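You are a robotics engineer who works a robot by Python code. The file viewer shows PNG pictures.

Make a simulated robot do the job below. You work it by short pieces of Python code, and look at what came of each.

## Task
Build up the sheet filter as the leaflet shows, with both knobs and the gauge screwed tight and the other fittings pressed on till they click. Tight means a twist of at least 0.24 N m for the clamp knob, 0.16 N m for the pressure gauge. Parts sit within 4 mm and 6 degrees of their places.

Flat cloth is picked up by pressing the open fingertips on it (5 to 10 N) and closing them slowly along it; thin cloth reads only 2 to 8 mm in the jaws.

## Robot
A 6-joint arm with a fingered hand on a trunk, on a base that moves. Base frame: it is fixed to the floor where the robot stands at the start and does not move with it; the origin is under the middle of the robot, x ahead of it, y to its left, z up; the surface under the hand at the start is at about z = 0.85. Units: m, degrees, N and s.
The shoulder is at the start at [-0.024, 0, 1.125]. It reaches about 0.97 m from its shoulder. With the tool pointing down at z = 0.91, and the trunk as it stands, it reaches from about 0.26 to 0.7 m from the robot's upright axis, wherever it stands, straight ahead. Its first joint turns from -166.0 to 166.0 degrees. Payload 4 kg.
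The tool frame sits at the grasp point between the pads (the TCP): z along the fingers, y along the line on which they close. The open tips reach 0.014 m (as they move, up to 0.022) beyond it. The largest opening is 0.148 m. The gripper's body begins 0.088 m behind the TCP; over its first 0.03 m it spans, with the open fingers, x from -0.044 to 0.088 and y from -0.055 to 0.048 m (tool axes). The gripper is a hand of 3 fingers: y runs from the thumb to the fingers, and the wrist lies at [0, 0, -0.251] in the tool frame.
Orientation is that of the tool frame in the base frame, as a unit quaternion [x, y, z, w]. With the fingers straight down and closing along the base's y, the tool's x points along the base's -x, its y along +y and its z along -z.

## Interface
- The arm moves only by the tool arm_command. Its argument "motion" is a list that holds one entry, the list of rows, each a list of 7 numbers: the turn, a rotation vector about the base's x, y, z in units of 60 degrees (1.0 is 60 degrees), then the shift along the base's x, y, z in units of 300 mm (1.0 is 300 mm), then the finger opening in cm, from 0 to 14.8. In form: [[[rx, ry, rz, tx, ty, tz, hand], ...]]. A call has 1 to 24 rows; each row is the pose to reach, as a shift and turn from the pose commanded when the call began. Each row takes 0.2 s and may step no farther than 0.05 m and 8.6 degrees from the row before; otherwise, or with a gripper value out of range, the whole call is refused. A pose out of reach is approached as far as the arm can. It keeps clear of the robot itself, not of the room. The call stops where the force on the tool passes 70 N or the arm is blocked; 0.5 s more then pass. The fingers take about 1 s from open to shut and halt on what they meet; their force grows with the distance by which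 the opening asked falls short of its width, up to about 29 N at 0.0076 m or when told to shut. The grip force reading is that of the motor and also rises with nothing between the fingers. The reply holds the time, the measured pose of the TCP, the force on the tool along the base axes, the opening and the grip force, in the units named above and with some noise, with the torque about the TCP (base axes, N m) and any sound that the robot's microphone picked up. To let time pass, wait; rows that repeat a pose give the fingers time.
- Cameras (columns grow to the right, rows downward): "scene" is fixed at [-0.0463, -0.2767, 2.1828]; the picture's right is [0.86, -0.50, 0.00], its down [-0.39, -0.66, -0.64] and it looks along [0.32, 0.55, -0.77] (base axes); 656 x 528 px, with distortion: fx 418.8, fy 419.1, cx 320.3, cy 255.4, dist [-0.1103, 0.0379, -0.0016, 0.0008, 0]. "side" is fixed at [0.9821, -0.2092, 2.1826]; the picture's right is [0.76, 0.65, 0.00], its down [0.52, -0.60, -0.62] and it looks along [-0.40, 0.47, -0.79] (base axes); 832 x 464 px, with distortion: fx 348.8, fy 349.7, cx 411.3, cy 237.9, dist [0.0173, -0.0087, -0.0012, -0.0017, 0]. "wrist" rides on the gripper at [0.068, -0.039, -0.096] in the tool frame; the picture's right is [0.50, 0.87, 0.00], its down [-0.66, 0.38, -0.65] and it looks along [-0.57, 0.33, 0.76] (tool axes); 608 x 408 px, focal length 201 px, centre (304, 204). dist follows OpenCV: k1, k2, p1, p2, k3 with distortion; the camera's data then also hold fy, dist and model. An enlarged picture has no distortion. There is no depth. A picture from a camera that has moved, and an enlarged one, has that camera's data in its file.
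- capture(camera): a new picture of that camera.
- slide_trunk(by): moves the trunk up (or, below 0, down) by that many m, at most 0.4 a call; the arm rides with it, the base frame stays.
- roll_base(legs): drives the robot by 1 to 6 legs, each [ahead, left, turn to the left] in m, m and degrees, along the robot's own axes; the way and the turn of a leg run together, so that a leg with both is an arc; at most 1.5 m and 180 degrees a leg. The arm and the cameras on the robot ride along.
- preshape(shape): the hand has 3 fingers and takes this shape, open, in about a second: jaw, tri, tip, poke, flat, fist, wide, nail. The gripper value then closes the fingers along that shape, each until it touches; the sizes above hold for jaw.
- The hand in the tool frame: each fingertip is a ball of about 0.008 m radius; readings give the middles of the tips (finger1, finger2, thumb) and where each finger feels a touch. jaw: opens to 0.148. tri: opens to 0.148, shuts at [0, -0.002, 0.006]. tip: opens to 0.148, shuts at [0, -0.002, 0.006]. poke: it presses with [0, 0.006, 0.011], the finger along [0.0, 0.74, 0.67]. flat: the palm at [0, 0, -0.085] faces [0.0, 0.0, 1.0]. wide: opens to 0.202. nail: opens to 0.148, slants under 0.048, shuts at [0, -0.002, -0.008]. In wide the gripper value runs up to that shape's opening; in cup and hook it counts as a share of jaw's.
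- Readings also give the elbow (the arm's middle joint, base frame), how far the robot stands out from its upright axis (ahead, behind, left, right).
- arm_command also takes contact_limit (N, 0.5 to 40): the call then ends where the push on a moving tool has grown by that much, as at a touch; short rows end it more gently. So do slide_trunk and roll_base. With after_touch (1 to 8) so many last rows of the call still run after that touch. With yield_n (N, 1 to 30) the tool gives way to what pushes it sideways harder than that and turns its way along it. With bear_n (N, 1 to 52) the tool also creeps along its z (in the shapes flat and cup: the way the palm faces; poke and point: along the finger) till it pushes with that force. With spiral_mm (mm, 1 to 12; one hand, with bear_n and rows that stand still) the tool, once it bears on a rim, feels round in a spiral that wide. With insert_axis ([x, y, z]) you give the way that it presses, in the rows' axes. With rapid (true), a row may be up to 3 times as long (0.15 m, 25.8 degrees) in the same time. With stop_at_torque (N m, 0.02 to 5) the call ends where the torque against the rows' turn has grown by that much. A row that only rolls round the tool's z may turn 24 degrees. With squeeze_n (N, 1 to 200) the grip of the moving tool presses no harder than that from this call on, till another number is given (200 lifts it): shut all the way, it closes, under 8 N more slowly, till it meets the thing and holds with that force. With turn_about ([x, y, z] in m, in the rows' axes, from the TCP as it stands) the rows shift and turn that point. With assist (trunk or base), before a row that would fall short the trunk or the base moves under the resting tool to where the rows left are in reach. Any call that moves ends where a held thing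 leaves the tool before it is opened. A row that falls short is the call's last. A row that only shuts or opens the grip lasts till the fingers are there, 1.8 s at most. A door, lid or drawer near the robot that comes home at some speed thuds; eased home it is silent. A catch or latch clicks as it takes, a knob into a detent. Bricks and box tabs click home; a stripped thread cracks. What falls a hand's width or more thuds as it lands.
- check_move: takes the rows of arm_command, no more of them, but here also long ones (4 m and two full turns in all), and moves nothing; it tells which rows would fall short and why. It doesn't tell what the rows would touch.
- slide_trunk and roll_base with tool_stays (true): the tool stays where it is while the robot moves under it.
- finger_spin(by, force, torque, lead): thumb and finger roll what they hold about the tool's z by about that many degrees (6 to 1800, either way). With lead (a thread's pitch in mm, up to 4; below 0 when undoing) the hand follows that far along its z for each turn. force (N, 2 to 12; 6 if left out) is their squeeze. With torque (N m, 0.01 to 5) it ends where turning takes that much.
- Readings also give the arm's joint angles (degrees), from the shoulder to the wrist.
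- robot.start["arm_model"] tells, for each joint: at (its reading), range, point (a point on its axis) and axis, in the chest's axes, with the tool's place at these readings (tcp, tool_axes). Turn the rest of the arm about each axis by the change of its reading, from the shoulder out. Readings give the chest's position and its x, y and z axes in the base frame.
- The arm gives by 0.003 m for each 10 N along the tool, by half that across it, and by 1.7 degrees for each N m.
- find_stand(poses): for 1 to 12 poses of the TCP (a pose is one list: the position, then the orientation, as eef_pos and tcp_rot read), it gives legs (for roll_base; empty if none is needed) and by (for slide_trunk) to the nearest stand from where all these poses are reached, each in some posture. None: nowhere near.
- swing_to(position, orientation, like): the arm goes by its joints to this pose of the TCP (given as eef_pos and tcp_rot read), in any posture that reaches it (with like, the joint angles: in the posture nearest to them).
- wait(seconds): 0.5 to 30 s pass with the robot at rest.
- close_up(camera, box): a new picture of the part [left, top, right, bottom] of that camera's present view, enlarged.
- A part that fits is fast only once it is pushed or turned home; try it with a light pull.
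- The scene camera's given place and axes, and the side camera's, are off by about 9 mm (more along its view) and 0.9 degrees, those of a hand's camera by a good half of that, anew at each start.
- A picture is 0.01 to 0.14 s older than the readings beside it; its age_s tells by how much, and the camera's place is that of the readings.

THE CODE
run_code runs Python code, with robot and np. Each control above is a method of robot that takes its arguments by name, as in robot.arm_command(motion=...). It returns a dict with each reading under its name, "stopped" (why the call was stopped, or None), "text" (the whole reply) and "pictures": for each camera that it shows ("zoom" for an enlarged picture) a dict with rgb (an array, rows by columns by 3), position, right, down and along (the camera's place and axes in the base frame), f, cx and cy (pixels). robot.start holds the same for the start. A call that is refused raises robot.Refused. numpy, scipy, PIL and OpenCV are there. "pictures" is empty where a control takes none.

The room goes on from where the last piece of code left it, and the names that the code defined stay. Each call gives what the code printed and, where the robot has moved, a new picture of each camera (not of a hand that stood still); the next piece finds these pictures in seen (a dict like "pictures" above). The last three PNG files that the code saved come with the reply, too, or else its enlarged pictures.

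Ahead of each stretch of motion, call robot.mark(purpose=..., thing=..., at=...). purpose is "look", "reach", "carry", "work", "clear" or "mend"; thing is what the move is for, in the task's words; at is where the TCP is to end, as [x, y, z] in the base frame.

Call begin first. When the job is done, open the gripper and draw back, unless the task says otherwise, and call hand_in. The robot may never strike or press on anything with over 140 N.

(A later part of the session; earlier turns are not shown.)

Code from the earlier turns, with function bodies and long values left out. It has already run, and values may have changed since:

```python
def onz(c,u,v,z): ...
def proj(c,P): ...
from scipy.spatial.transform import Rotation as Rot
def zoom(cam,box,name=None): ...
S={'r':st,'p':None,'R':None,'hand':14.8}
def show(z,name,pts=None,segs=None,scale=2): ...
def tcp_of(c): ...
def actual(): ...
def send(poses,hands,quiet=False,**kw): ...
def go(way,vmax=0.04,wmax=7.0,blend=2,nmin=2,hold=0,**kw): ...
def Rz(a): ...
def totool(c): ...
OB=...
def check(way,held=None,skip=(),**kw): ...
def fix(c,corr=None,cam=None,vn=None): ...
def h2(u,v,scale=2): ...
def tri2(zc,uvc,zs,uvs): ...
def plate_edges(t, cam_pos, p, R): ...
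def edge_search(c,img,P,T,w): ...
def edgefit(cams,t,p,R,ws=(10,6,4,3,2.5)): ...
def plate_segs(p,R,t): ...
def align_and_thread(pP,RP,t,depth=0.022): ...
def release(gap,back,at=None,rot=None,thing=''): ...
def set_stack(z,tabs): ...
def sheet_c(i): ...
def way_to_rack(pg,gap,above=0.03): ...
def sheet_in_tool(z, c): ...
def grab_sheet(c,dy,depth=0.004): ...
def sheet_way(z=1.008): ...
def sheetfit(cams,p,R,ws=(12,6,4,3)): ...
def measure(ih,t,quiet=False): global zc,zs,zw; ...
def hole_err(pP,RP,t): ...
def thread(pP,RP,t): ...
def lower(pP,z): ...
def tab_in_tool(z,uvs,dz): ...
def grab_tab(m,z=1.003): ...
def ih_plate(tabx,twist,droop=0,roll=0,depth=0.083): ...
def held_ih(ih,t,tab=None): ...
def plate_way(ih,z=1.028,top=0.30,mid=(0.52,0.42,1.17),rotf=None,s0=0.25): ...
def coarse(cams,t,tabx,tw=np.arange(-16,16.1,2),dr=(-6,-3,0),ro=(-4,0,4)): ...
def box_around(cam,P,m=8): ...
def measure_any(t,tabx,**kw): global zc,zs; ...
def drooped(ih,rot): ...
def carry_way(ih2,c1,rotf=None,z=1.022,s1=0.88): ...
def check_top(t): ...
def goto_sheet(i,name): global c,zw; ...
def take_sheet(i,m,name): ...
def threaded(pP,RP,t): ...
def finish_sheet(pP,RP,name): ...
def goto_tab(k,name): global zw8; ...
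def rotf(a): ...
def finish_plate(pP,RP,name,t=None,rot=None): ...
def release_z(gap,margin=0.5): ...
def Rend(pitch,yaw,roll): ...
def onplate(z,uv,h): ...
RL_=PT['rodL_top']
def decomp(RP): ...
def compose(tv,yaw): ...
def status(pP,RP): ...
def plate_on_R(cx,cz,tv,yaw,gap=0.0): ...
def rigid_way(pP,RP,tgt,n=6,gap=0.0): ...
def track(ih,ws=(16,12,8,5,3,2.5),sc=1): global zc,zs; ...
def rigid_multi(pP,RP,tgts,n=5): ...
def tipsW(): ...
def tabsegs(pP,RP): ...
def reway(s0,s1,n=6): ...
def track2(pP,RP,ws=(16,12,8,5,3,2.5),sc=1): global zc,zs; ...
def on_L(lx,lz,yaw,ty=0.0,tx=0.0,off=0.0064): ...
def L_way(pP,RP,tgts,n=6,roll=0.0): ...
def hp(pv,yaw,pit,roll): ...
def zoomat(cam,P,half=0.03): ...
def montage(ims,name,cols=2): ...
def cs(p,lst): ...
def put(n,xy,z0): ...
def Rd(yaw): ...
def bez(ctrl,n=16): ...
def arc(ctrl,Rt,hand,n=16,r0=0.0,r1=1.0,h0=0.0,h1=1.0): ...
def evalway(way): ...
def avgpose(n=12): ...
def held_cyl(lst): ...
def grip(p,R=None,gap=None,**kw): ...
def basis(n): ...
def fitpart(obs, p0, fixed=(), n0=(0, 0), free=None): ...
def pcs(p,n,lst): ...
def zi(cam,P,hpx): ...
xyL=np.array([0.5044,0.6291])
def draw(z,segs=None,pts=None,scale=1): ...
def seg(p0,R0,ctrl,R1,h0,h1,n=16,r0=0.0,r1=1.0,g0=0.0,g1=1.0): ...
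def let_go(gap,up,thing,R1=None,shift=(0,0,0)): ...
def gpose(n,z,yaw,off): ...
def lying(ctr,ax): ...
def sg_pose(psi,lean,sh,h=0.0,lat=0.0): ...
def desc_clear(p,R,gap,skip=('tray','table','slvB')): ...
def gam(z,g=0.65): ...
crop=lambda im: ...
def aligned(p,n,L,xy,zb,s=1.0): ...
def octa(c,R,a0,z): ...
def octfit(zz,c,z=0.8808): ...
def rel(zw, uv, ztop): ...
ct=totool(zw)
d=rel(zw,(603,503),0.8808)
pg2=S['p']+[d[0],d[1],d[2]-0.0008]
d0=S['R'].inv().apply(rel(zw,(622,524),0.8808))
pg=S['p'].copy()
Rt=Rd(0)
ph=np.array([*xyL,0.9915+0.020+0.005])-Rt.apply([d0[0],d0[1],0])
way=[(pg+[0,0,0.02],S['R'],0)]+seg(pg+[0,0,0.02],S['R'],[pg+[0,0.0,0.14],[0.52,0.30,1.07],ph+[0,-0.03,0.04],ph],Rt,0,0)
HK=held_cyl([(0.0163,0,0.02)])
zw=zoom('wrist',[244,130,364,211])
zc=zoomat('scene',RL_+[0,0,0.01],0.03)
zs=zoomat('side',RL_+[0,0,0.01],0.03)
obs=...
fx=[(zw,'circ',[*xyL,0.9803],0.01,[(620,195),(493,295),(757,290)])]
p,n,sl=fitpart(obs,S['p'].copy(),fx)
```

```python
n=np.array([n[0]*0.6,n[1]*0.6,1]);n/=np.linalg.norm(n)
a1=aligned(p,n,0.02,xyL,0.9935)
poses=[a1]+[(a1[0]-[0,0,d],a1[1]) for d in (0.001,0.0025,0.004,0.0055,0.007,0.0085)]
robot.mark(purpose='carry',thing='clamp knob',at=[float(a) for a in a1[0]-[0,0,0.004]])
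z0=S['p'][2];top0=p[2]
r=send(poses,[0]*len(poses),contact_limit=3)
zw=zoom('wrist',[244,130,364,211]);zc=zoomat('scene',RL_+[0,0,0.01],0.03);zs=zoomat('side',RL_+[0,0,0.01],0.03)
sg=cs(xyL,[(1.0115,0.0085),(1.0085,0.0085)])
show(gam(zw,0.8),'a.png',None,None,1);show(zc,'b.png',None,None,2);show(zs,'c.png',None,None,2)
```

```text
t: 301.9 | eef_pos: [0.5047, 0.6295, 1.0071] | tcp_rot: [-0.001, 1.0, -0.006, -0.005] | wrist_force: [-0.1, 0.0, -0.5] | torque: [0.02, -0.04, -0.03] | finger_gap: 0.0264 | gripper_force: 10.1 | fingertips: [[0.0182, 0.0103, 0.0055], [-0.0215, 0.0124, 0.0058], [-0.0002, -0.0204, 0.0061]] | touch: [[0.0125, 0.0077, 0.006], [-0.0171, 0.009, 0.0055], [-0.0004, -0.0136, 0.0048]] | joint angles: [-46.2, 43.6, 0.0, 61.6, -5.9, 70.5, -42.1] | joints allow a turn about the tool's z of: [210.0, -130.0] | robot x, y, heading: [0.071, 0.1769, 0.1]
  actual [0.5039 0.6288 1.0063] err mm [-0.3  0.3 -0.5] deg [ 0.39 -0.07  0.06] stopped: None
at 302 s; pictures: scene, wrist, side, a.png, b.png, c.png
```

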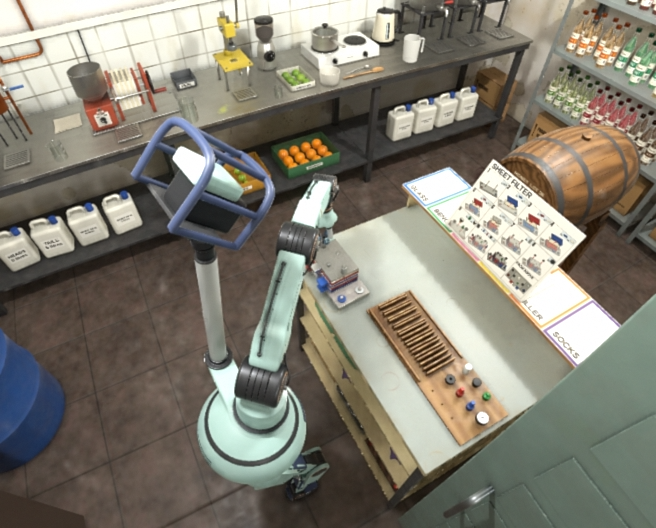

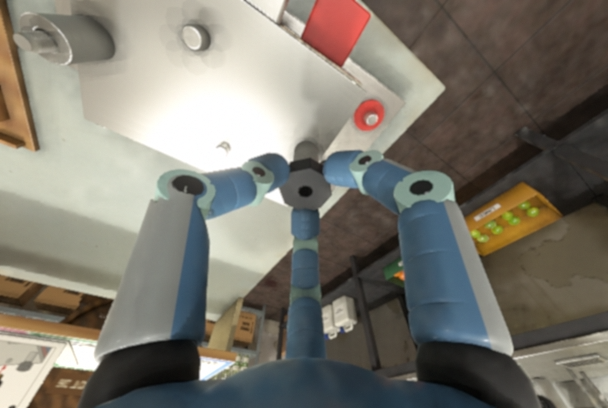

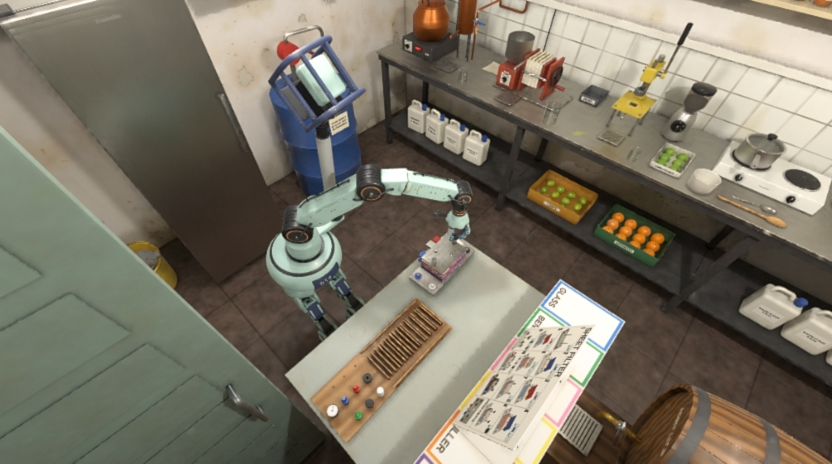

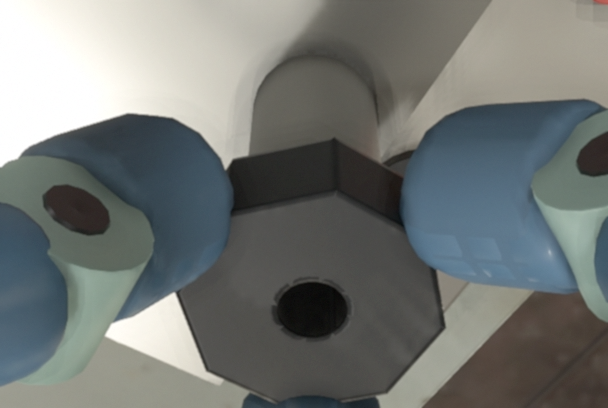

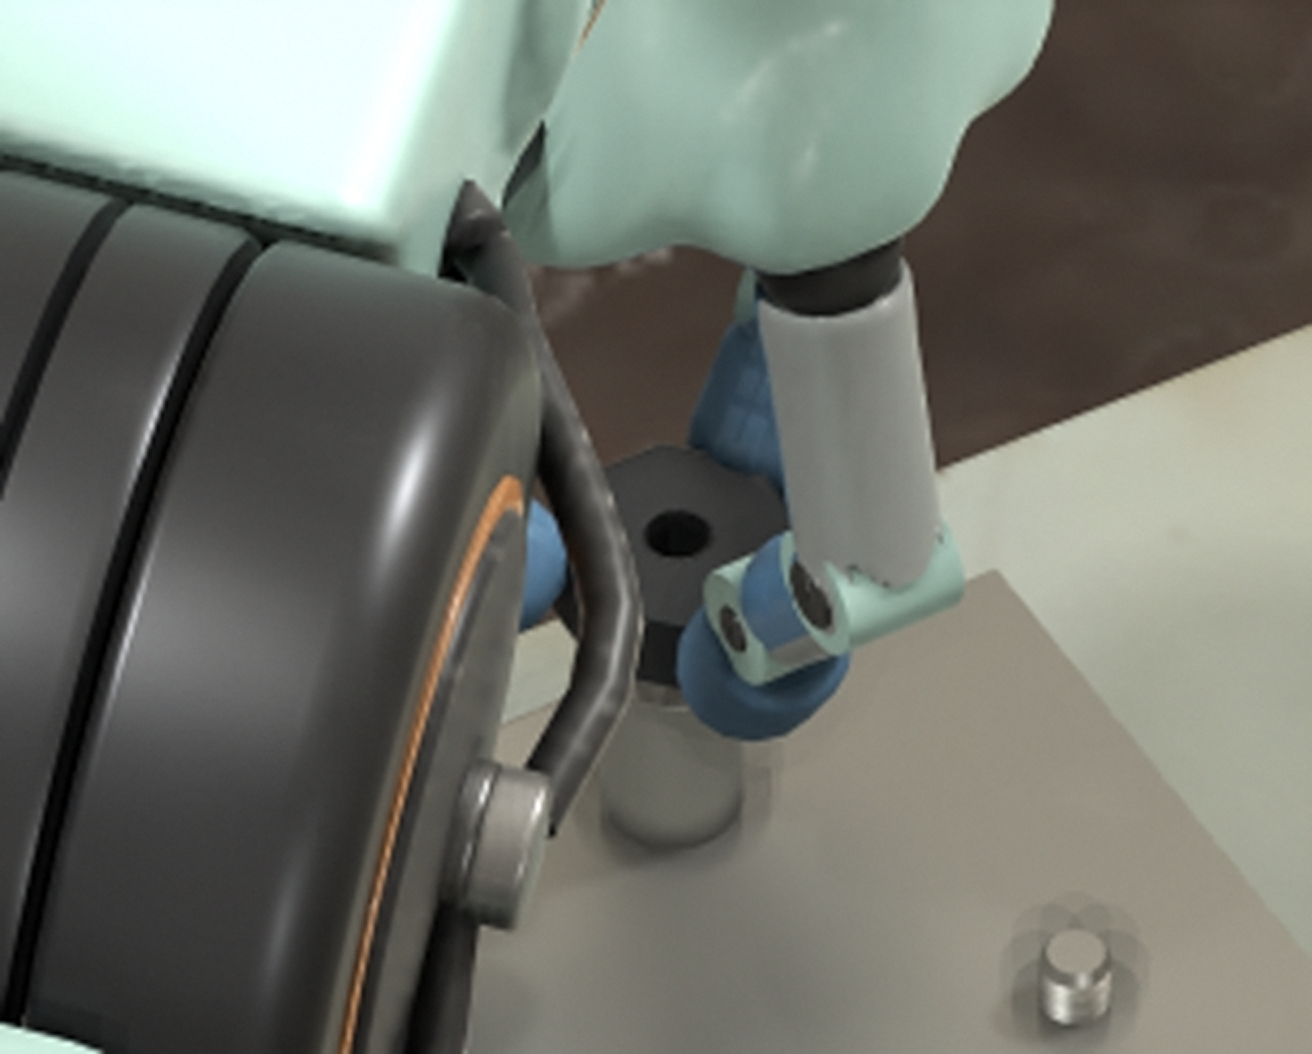

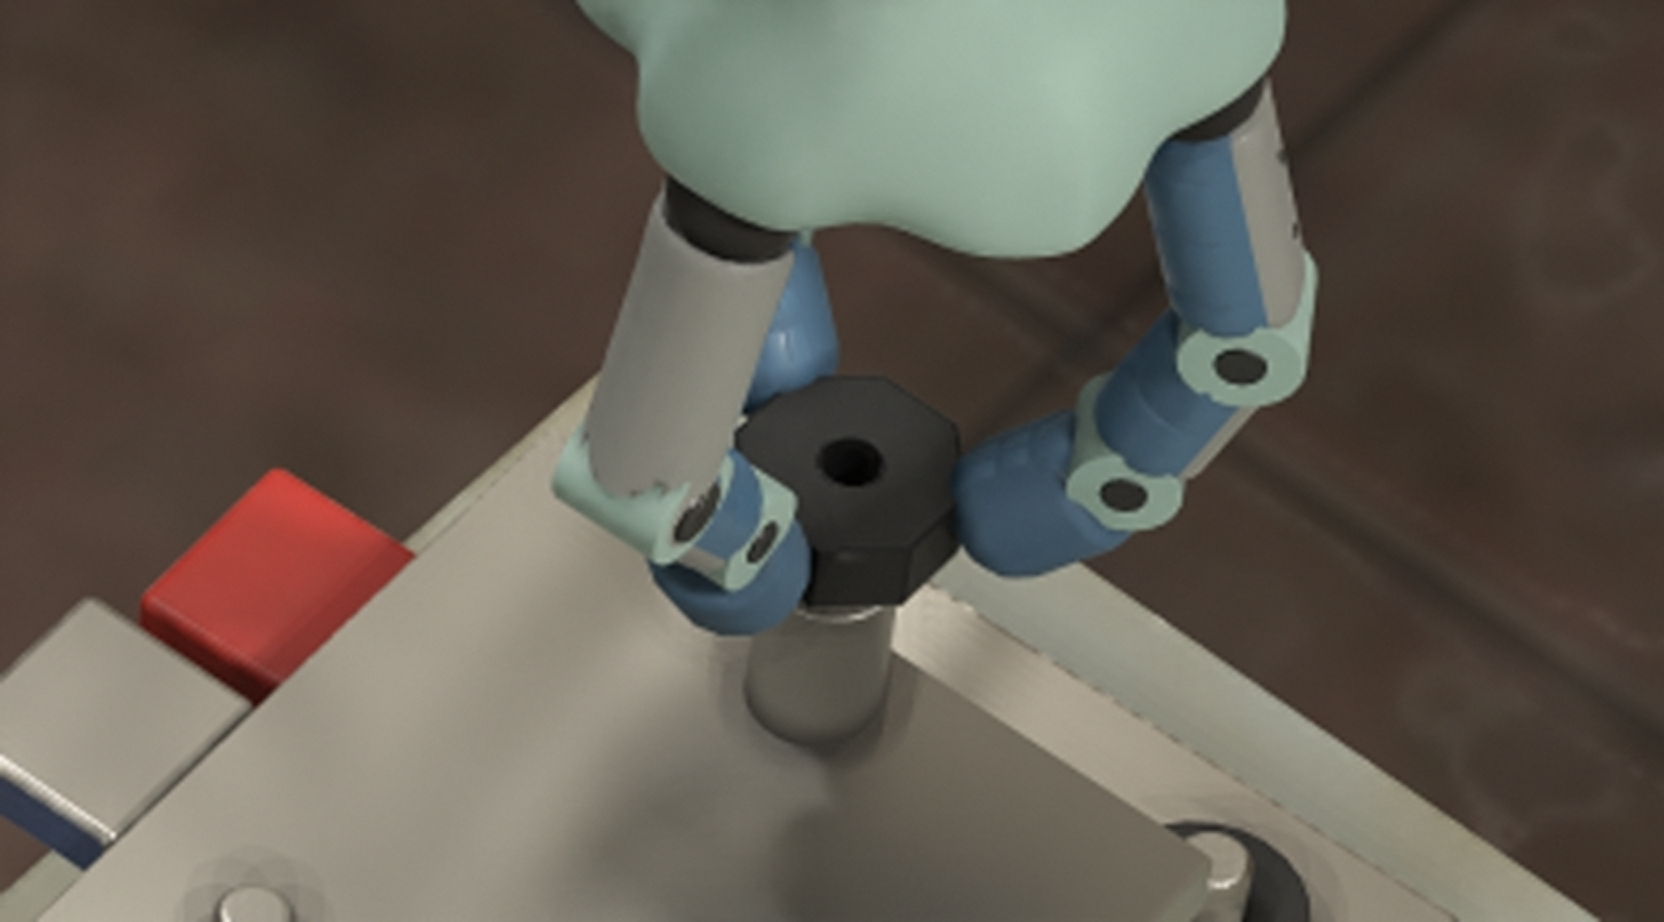

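```python
print(tri2(zc,(678,533),zs,(851,462)))
p0=S['p'].copy()
poses=[(p0-[0,0,d],S['R']) for d in (0.001,0.002,0.003,0.004,0.005,0.006,0.007,0.008)]
r=send(poses,[0]*len(poses),contact_limit=3)
zw=zoom('wrist',[244,130,364,211]);zc=zoomat('scene',RL_+[0,0,0.01],0.03);zs=zoomat('side',RL_+[0,0,0.01],0.03)
show(gam(zw,0.8),'a.png',None,None,1);show(zc,'b.png',None,None,2);show(zs,'c.png',None,None,2)
```

```text
(array([0.5048, 0.629 , 1.0039]), [np.float64(1.7896172797241318e-05), np.float64(1.7896172797028415e-05)])
t: 303.2 | eef_pos: [0.5047, 0.6296, 1.0069] | tcp_rot: [-0.001, 1.0, -0.007, -0.006] | wrist_force: [0.1, -0.2, 1.5] | torque: [0.02, 0.02, 0.0] | finger_gap: 0.0264 | gripper_force: 9.8 | fingertips: [[0.0182, 0.0103, 0.0055], [-0.0215, 0.0124, 0.0058], [-0.0002, -0.0204, 0.0061]] | touch: [[0.0132, 0.009, 0.0056], [-0.0171, 0.0088, 0.0059], [0.0005, -0.0141, 0.0048]] | joint angles: [-46.2, 43.7, 0.0, 61.4, -6.0, 70.7, -42.0] | joints allow a turn about the tool's z of: [210.0, -130.0] | robot x, y, heading: [0.071, 0.1769, 0.1] | stopped in row 4: the force on the tool changed by as much as was asked; the commanded pose now lies on the row's line, as far along as the tool got
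  actual [0.5039 0.6288 1.0061] err mm [-0.3  0.3  7.3] deg [ 0.27 -0.    0.06] stopped: stopped in row 4: the force on the tool changed by as much as was asked; the commanded pose now lies on the row's line, as far along as the tool got
at 303 s; pictures: scene, wrist, side, a.png, b.png, c.png
```

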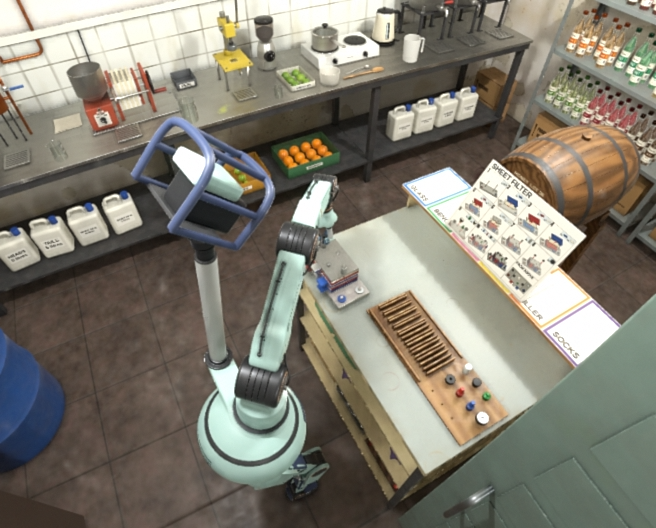

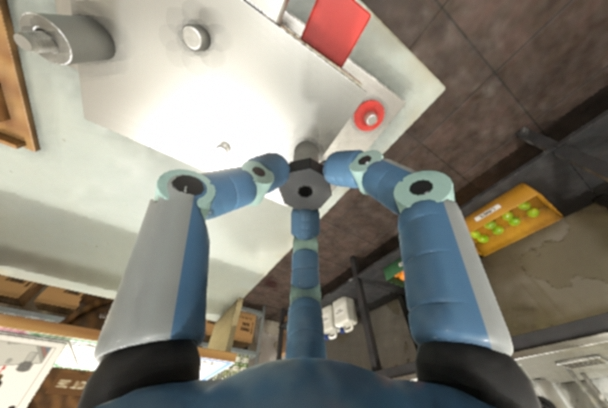

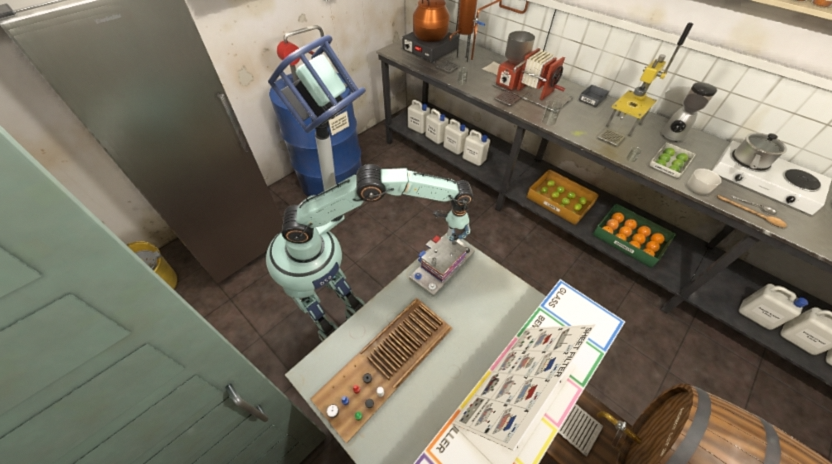

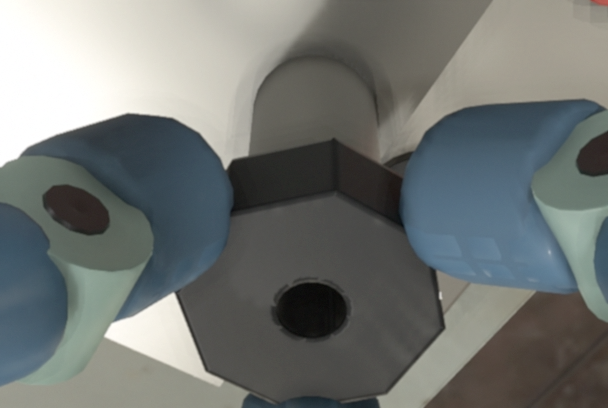

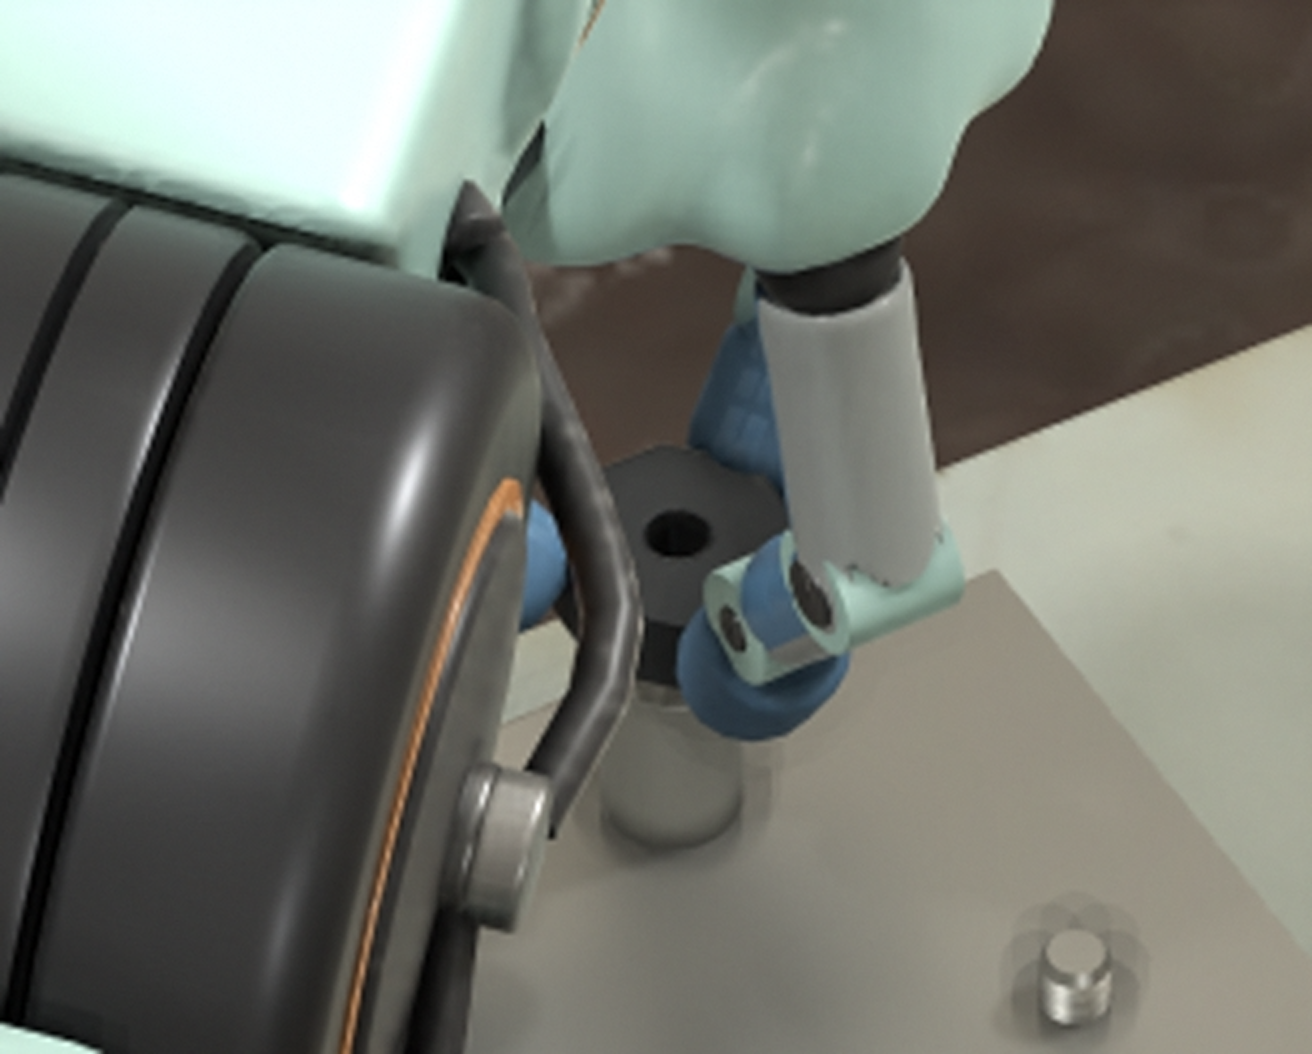

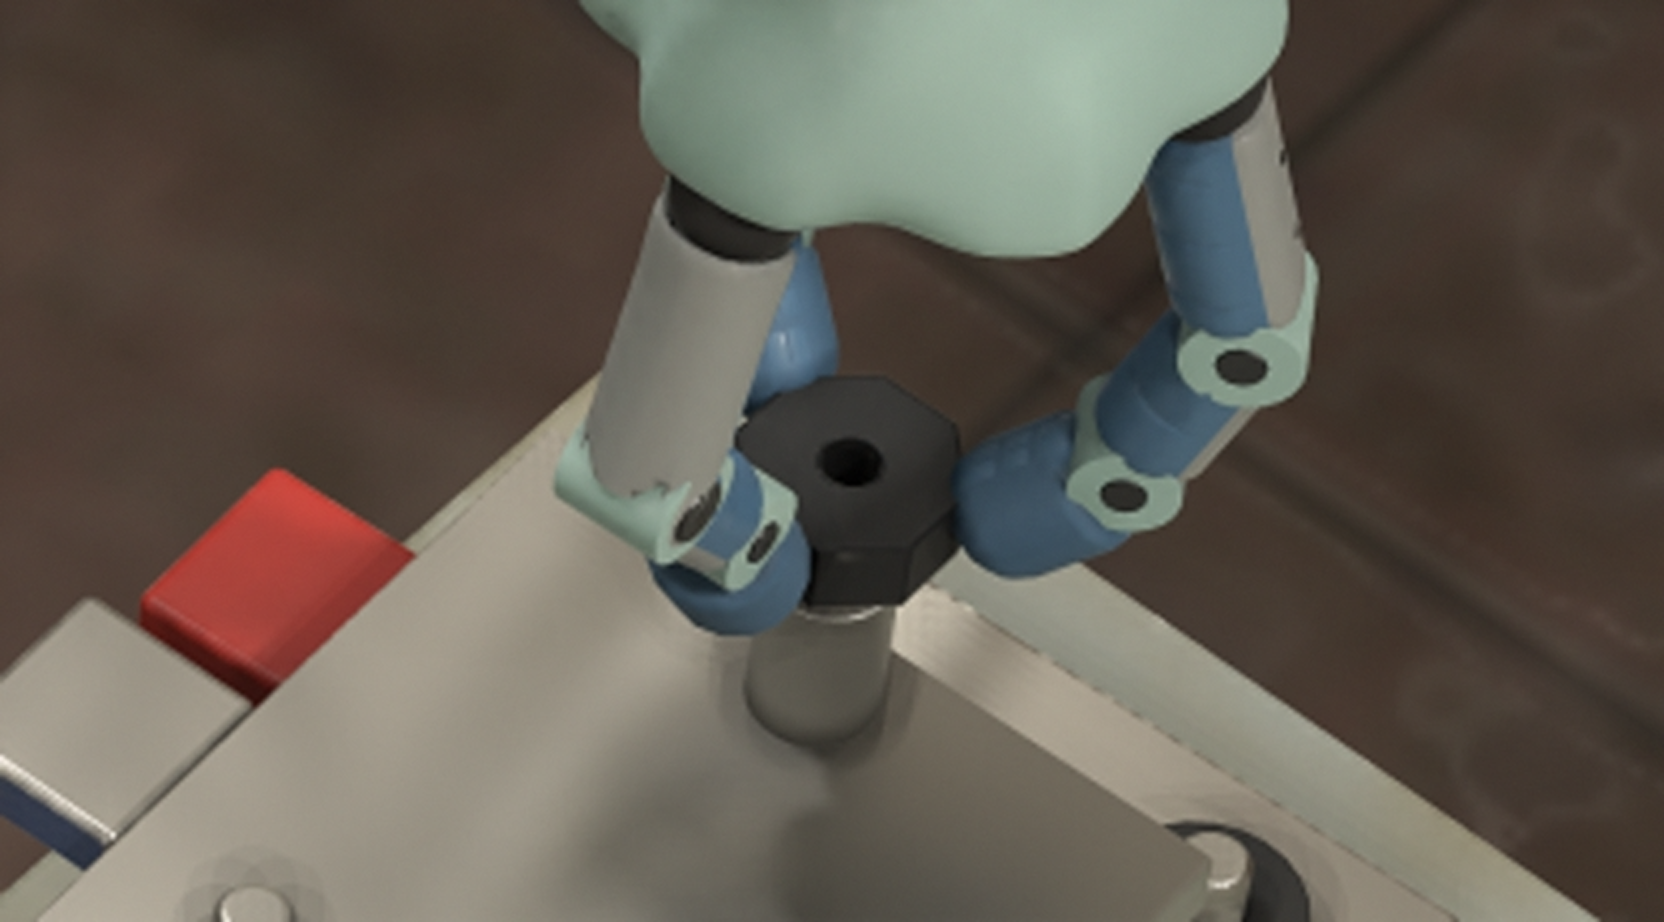

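```python
def twist(deg,ecc,n=None,lead=0.0,hand=0,hold=0,**kw):
    # clockwise from above, about the upright axis that lies ecc (base x,y) off the TCP
    p0=S['p'].copy();R0=S['R'];c=p0+[ecc[0],ecc[1],0];n=n or int(np.ceil(abs(deg)/8.4))
    poses=[]
    for a in np.linspace(0,deg,n+1)[1:]:
        d=Rz(-a);poses.append((c+d.apply(p0-c)-[0,0,lead*1e-3*a/360],d*R0))
    poses+=[poses[-1]]*hold
    return send(poses,[hand]*len(poses),**kw)
robot.mark(purpose='work',thing='clamp knob',at=[float(S['p'][0]),float(S['p'][1]),float(S['p'][2]-0.004)])
r=twist(100,(0.0007,0.0006),bear_n=3,stop_at_torque=0.12)
print(r['text'])
zw=zoom('wrist',[244,130,364,211]);zc=zoomat('scene',RL_+[0,0,0.01],0.03);zs=zoomat('side',RL_+[0,0,0.01],0.03)
show(gam(zw,0.8),'a.png',None,None,1);show(zc,'b.png',None,None,2);show(zs,'c.png',None,None,2)
```

```text
t: 306.0 | eef_pos: [0.505, 0.6337, 1.0063] | tcp_rot: [0.767, 0.642, -0.001, -0.009] | wrist_force: [2.7, 5.3, 3.5] | torque: [0.04, -0.06, 0.03] | finger_gap: 0.0272 | gripper_force: 10.0 | fingertips: [[0.0187, 0.0115, 0.0059], [-0.0196, 0.013, 0.0057], [0.0002, -0.0182, 0.0055]] | touch: [[0.0139, 0.0083, 0.0057], [-0.016, 0.0089, 0.0062], [0.0003, -0.014, 0.0047]] | joint angles: [-45.9, 43.3, 0.0, 62.2, -4.7, 69.2, 57.4] | joints allow a turn about the tool's z of: [110.0, -230.0] | robot x, y, heading: [0.071, 0.1769, 0.1]
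  actual [0.5036 0.6325 1.0058] err mm [-0.5  2.3 -0.3] deg [ 0.27  0.16 -0.26] stopped: None
t: 306.0
eef_pos: [0.505, 0.6337, 1.0063]
tcp_rot: [0.767, 0.642, -0.001, -0.009]
wrist_force: [2.7, 5.3, 3.5]
torque: [0.04, -0.06, 0.03]
finger_gap: 0.0272
gripper_force: 10.0
shape: tip
fingertips: [[0.0187, 0.0115, 0.0059], [-0.0196, 0.013, 0.0057], [0.0002, -0.0182, 0.0055]]
touch: [[0.0139, 0.0083, 0.0057], [-0.016, 0.0089, 0.0062], [0.0003, -0.014, 0.0047]]
joint angles: [-45.9, 43.3, 0.0, 62.2, -4.7, 69.2, 57.4]
elbow: [0.2781, 0.3799, 1.3438]
joints allow a turn about the tool's z of: [110.0, -230.0]
trunk travel left (down, up): [-0.275, 0.042]
robot x, y, heading: [0.071, 0.1769, 0.1]
stands out: [0.49, 0.278, 0.554, 0.26]
chest position: [0.0197, 0.1795, 1.1301]
chest axes: [[0.9912, 0.0, -0.1325], [0.0, 1.0, -0.0002], [0.1325, 0.0002, 0.9912]]
at 306 s; pictures: scene, wrist, side, a.png, b.png, c.png
```

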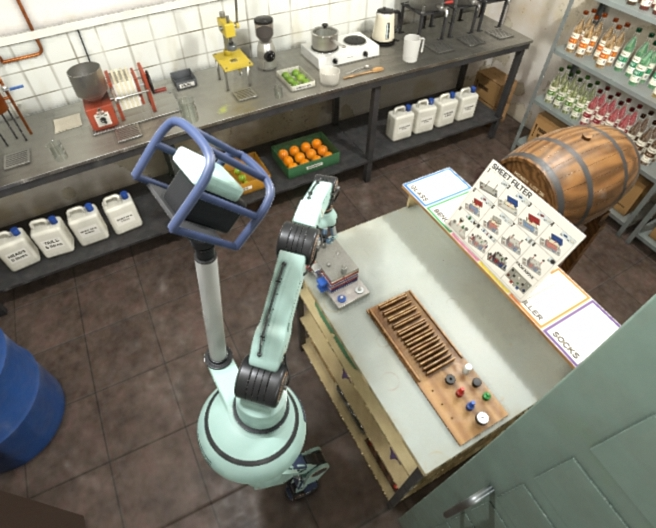

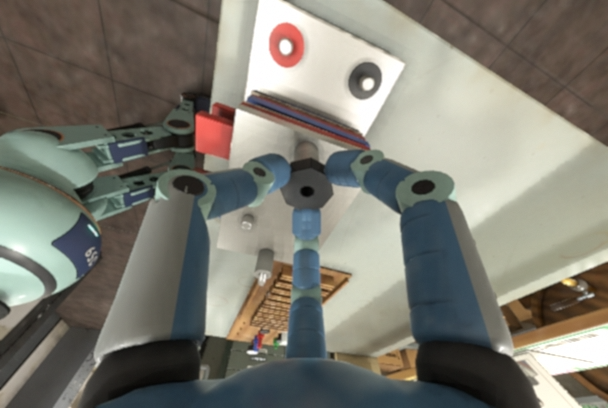

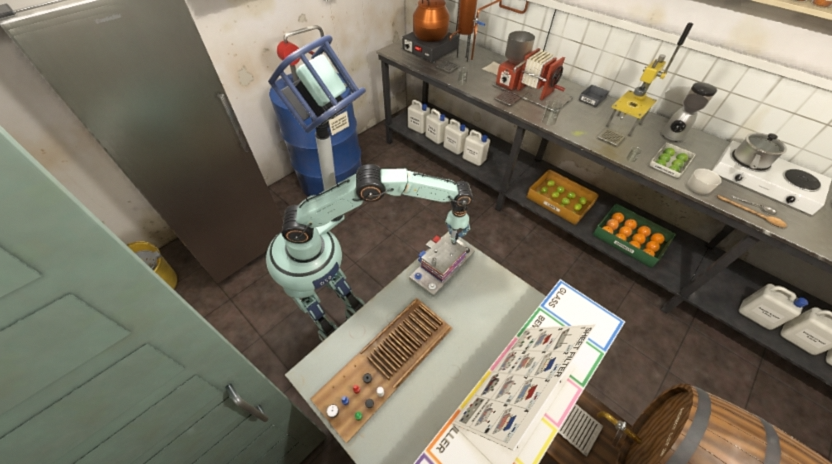

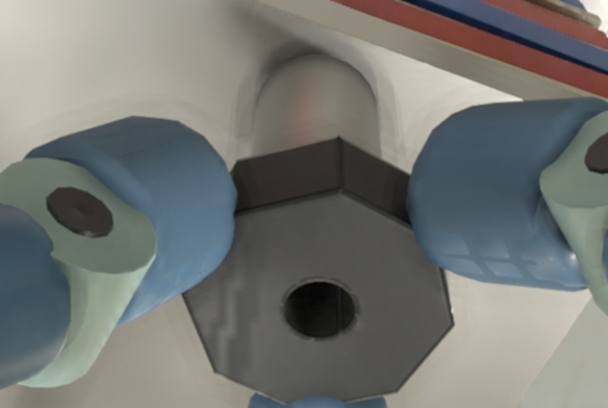

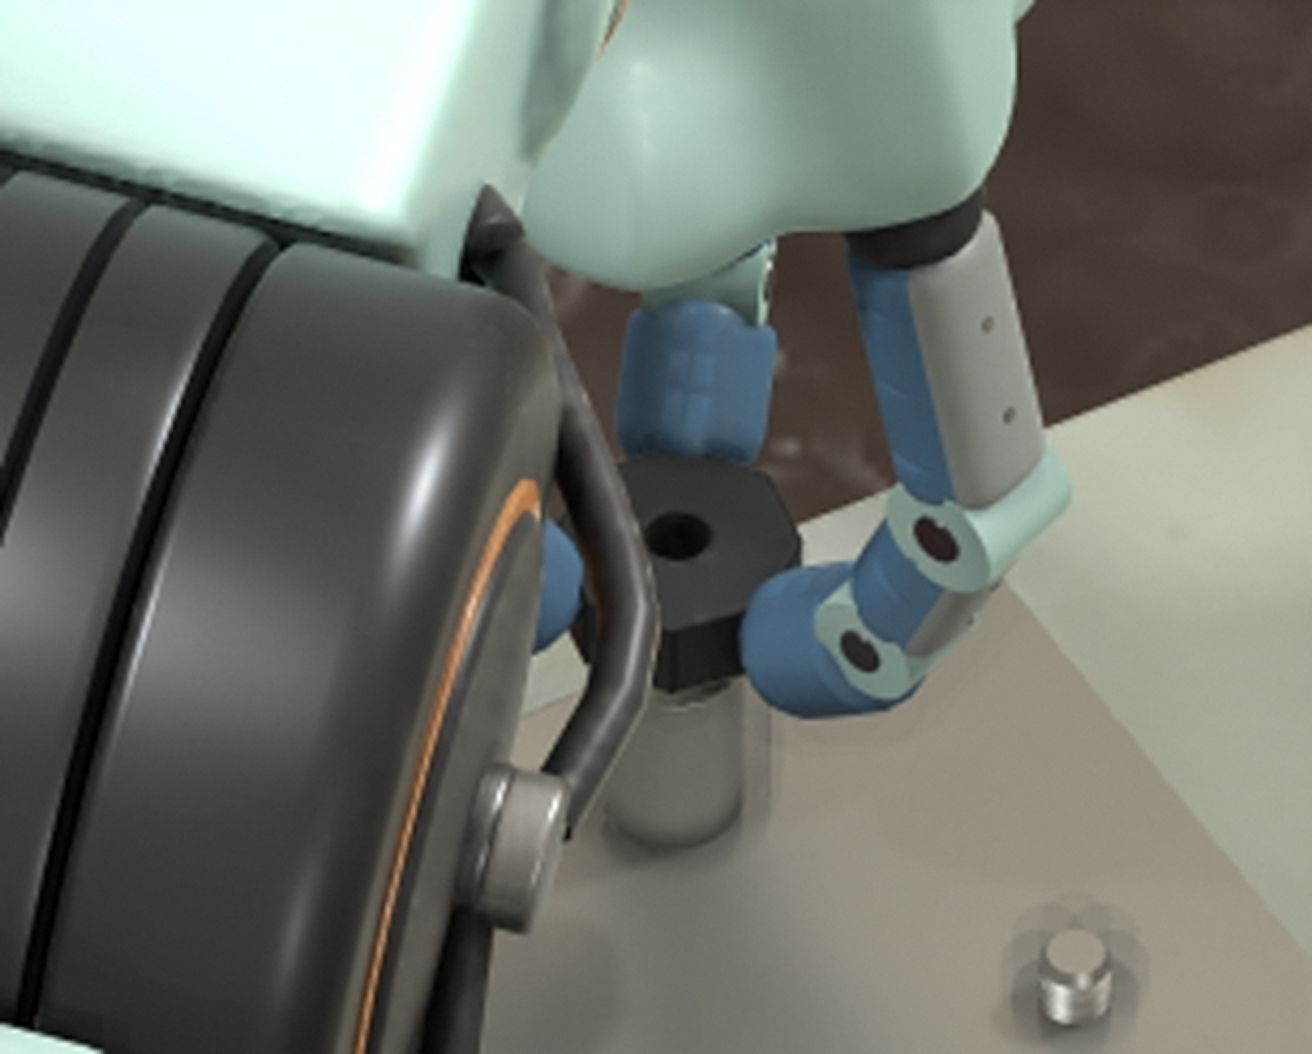

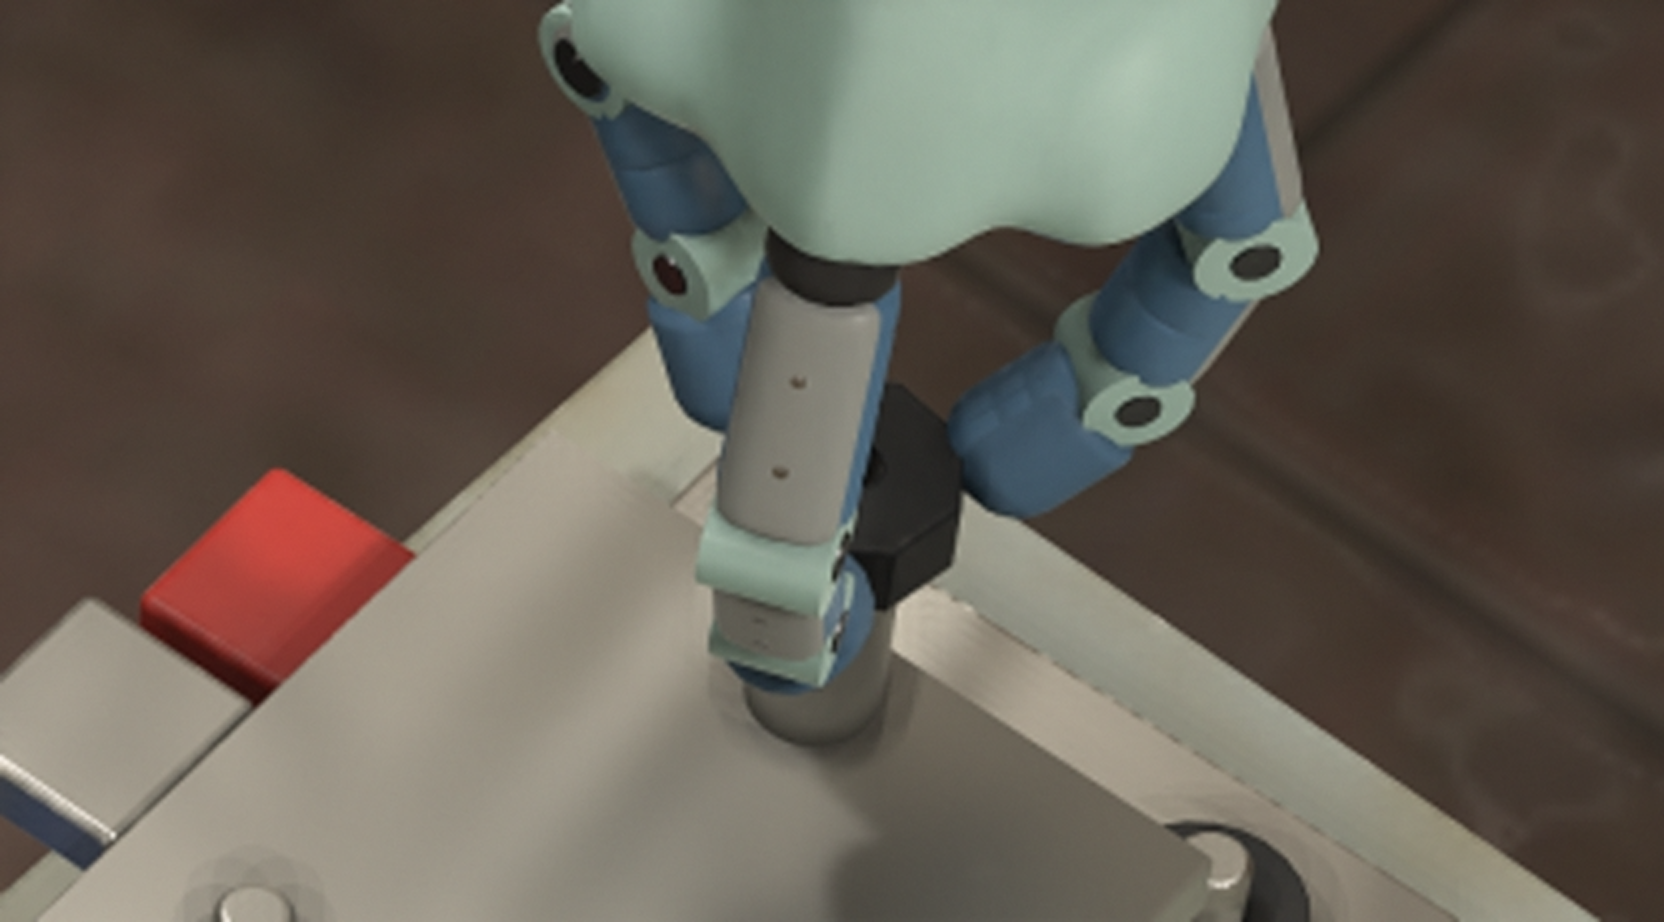

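```python
def tip_ecc(r):
    T=np.array(r['fingertips'])[:,:2];E=np.array([[0.866,0.5],[-0.866,0.5],[0,-1]]);rr=(T*E).sum(1)
    return (2/3)*(rr[:,None]*E).sum(0),rr.mean()
def sync(r):
    S['r']=r;S['p'],S['R']=actual()
e,rm=tip_ecc(r);ew=S['R'].apply([e[0],e[1]-0.0004,0])[:2]+0.00015*np.array(r['wrist_force'][:2]);print(e,rm,ew)
R1=Rot.from_rotvec(np.cross(S['R'].apply([0,0,1]),[0,0,-1]))*S['R']
p1=S['p']+[ew[0],ew[1],-0.0012]
robot.mark(purpose='work',thing='clamp knob',at=[float(p1[0]),float(p1[1]),float(p1[2]-0.004)])
r=send([(S['p']+(p1-S['p'])*0.3,S['R']),(p1,R1),(p1,R1)],[3.7]*3,quiet=True)
r=robot.finger_spin(by=1800,lead=1.25,torque=0.33,force=8);print(r['text']);sync(r);S['hand']=r['finger_gap']*100
zw=zoom('wrist',[244,130,364,211]);zc=zoomat('scene',RL_+[0,0,0.01],0.03);zs=zoomat('side',RL_+[0,0,0.01],0.03)
show(gam(zw,0.8),'a.png',None,None,1);show(zc,'b.png',None,None,2);show(zs,'c.png',None,None,2)
```

```text
[-0.0009  0.003 ] 0.021205933333333333 [ 0.0028 -0.0005]
t: 368.4
eef_pos: [0.505, 0.6303, 0.9983]
tcp_rot: [0.996, -0.092, -0.009, 0.001]
wrist_force: [-0.1, 0.2, -0.1]
mean force: [0.18, 0.35, -0.01]
torque: [-0.02, 0.0, -0.03]
finger_gap: 0.0382
gripper_force: 0.0
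shape: tip
fingertips: [[0.0244, 0.013, 0.006], [-0.024, 0.0134, 0.0061], [-0.0006, -0.027, 0.0058]]
joint angles: [-45.7, 44.1, 0.0, 61.8, -5.1, 69.6, 147.9]
elbow: [0.279, 0.3827, 1.3415]
trunk travel left (down, up): [-0.275, 0.042]
robot x, y, heading: [0.071, 0.1769, 0.1]
stands out: [0.535, 0.278, 0.521, 0.26]
chest position: [0.0194, 0.1792, 1.1301]
chest axes: [[0.9912, 0.0, -0.1322], [0.0, 1.0, 0.0], [0.1322, 0.0, 0.9912]]
fingers rolled: 990.0
strokes: 7
at 368 s; pictures: scene, wrist, side, a.png, b.png, c.png
```

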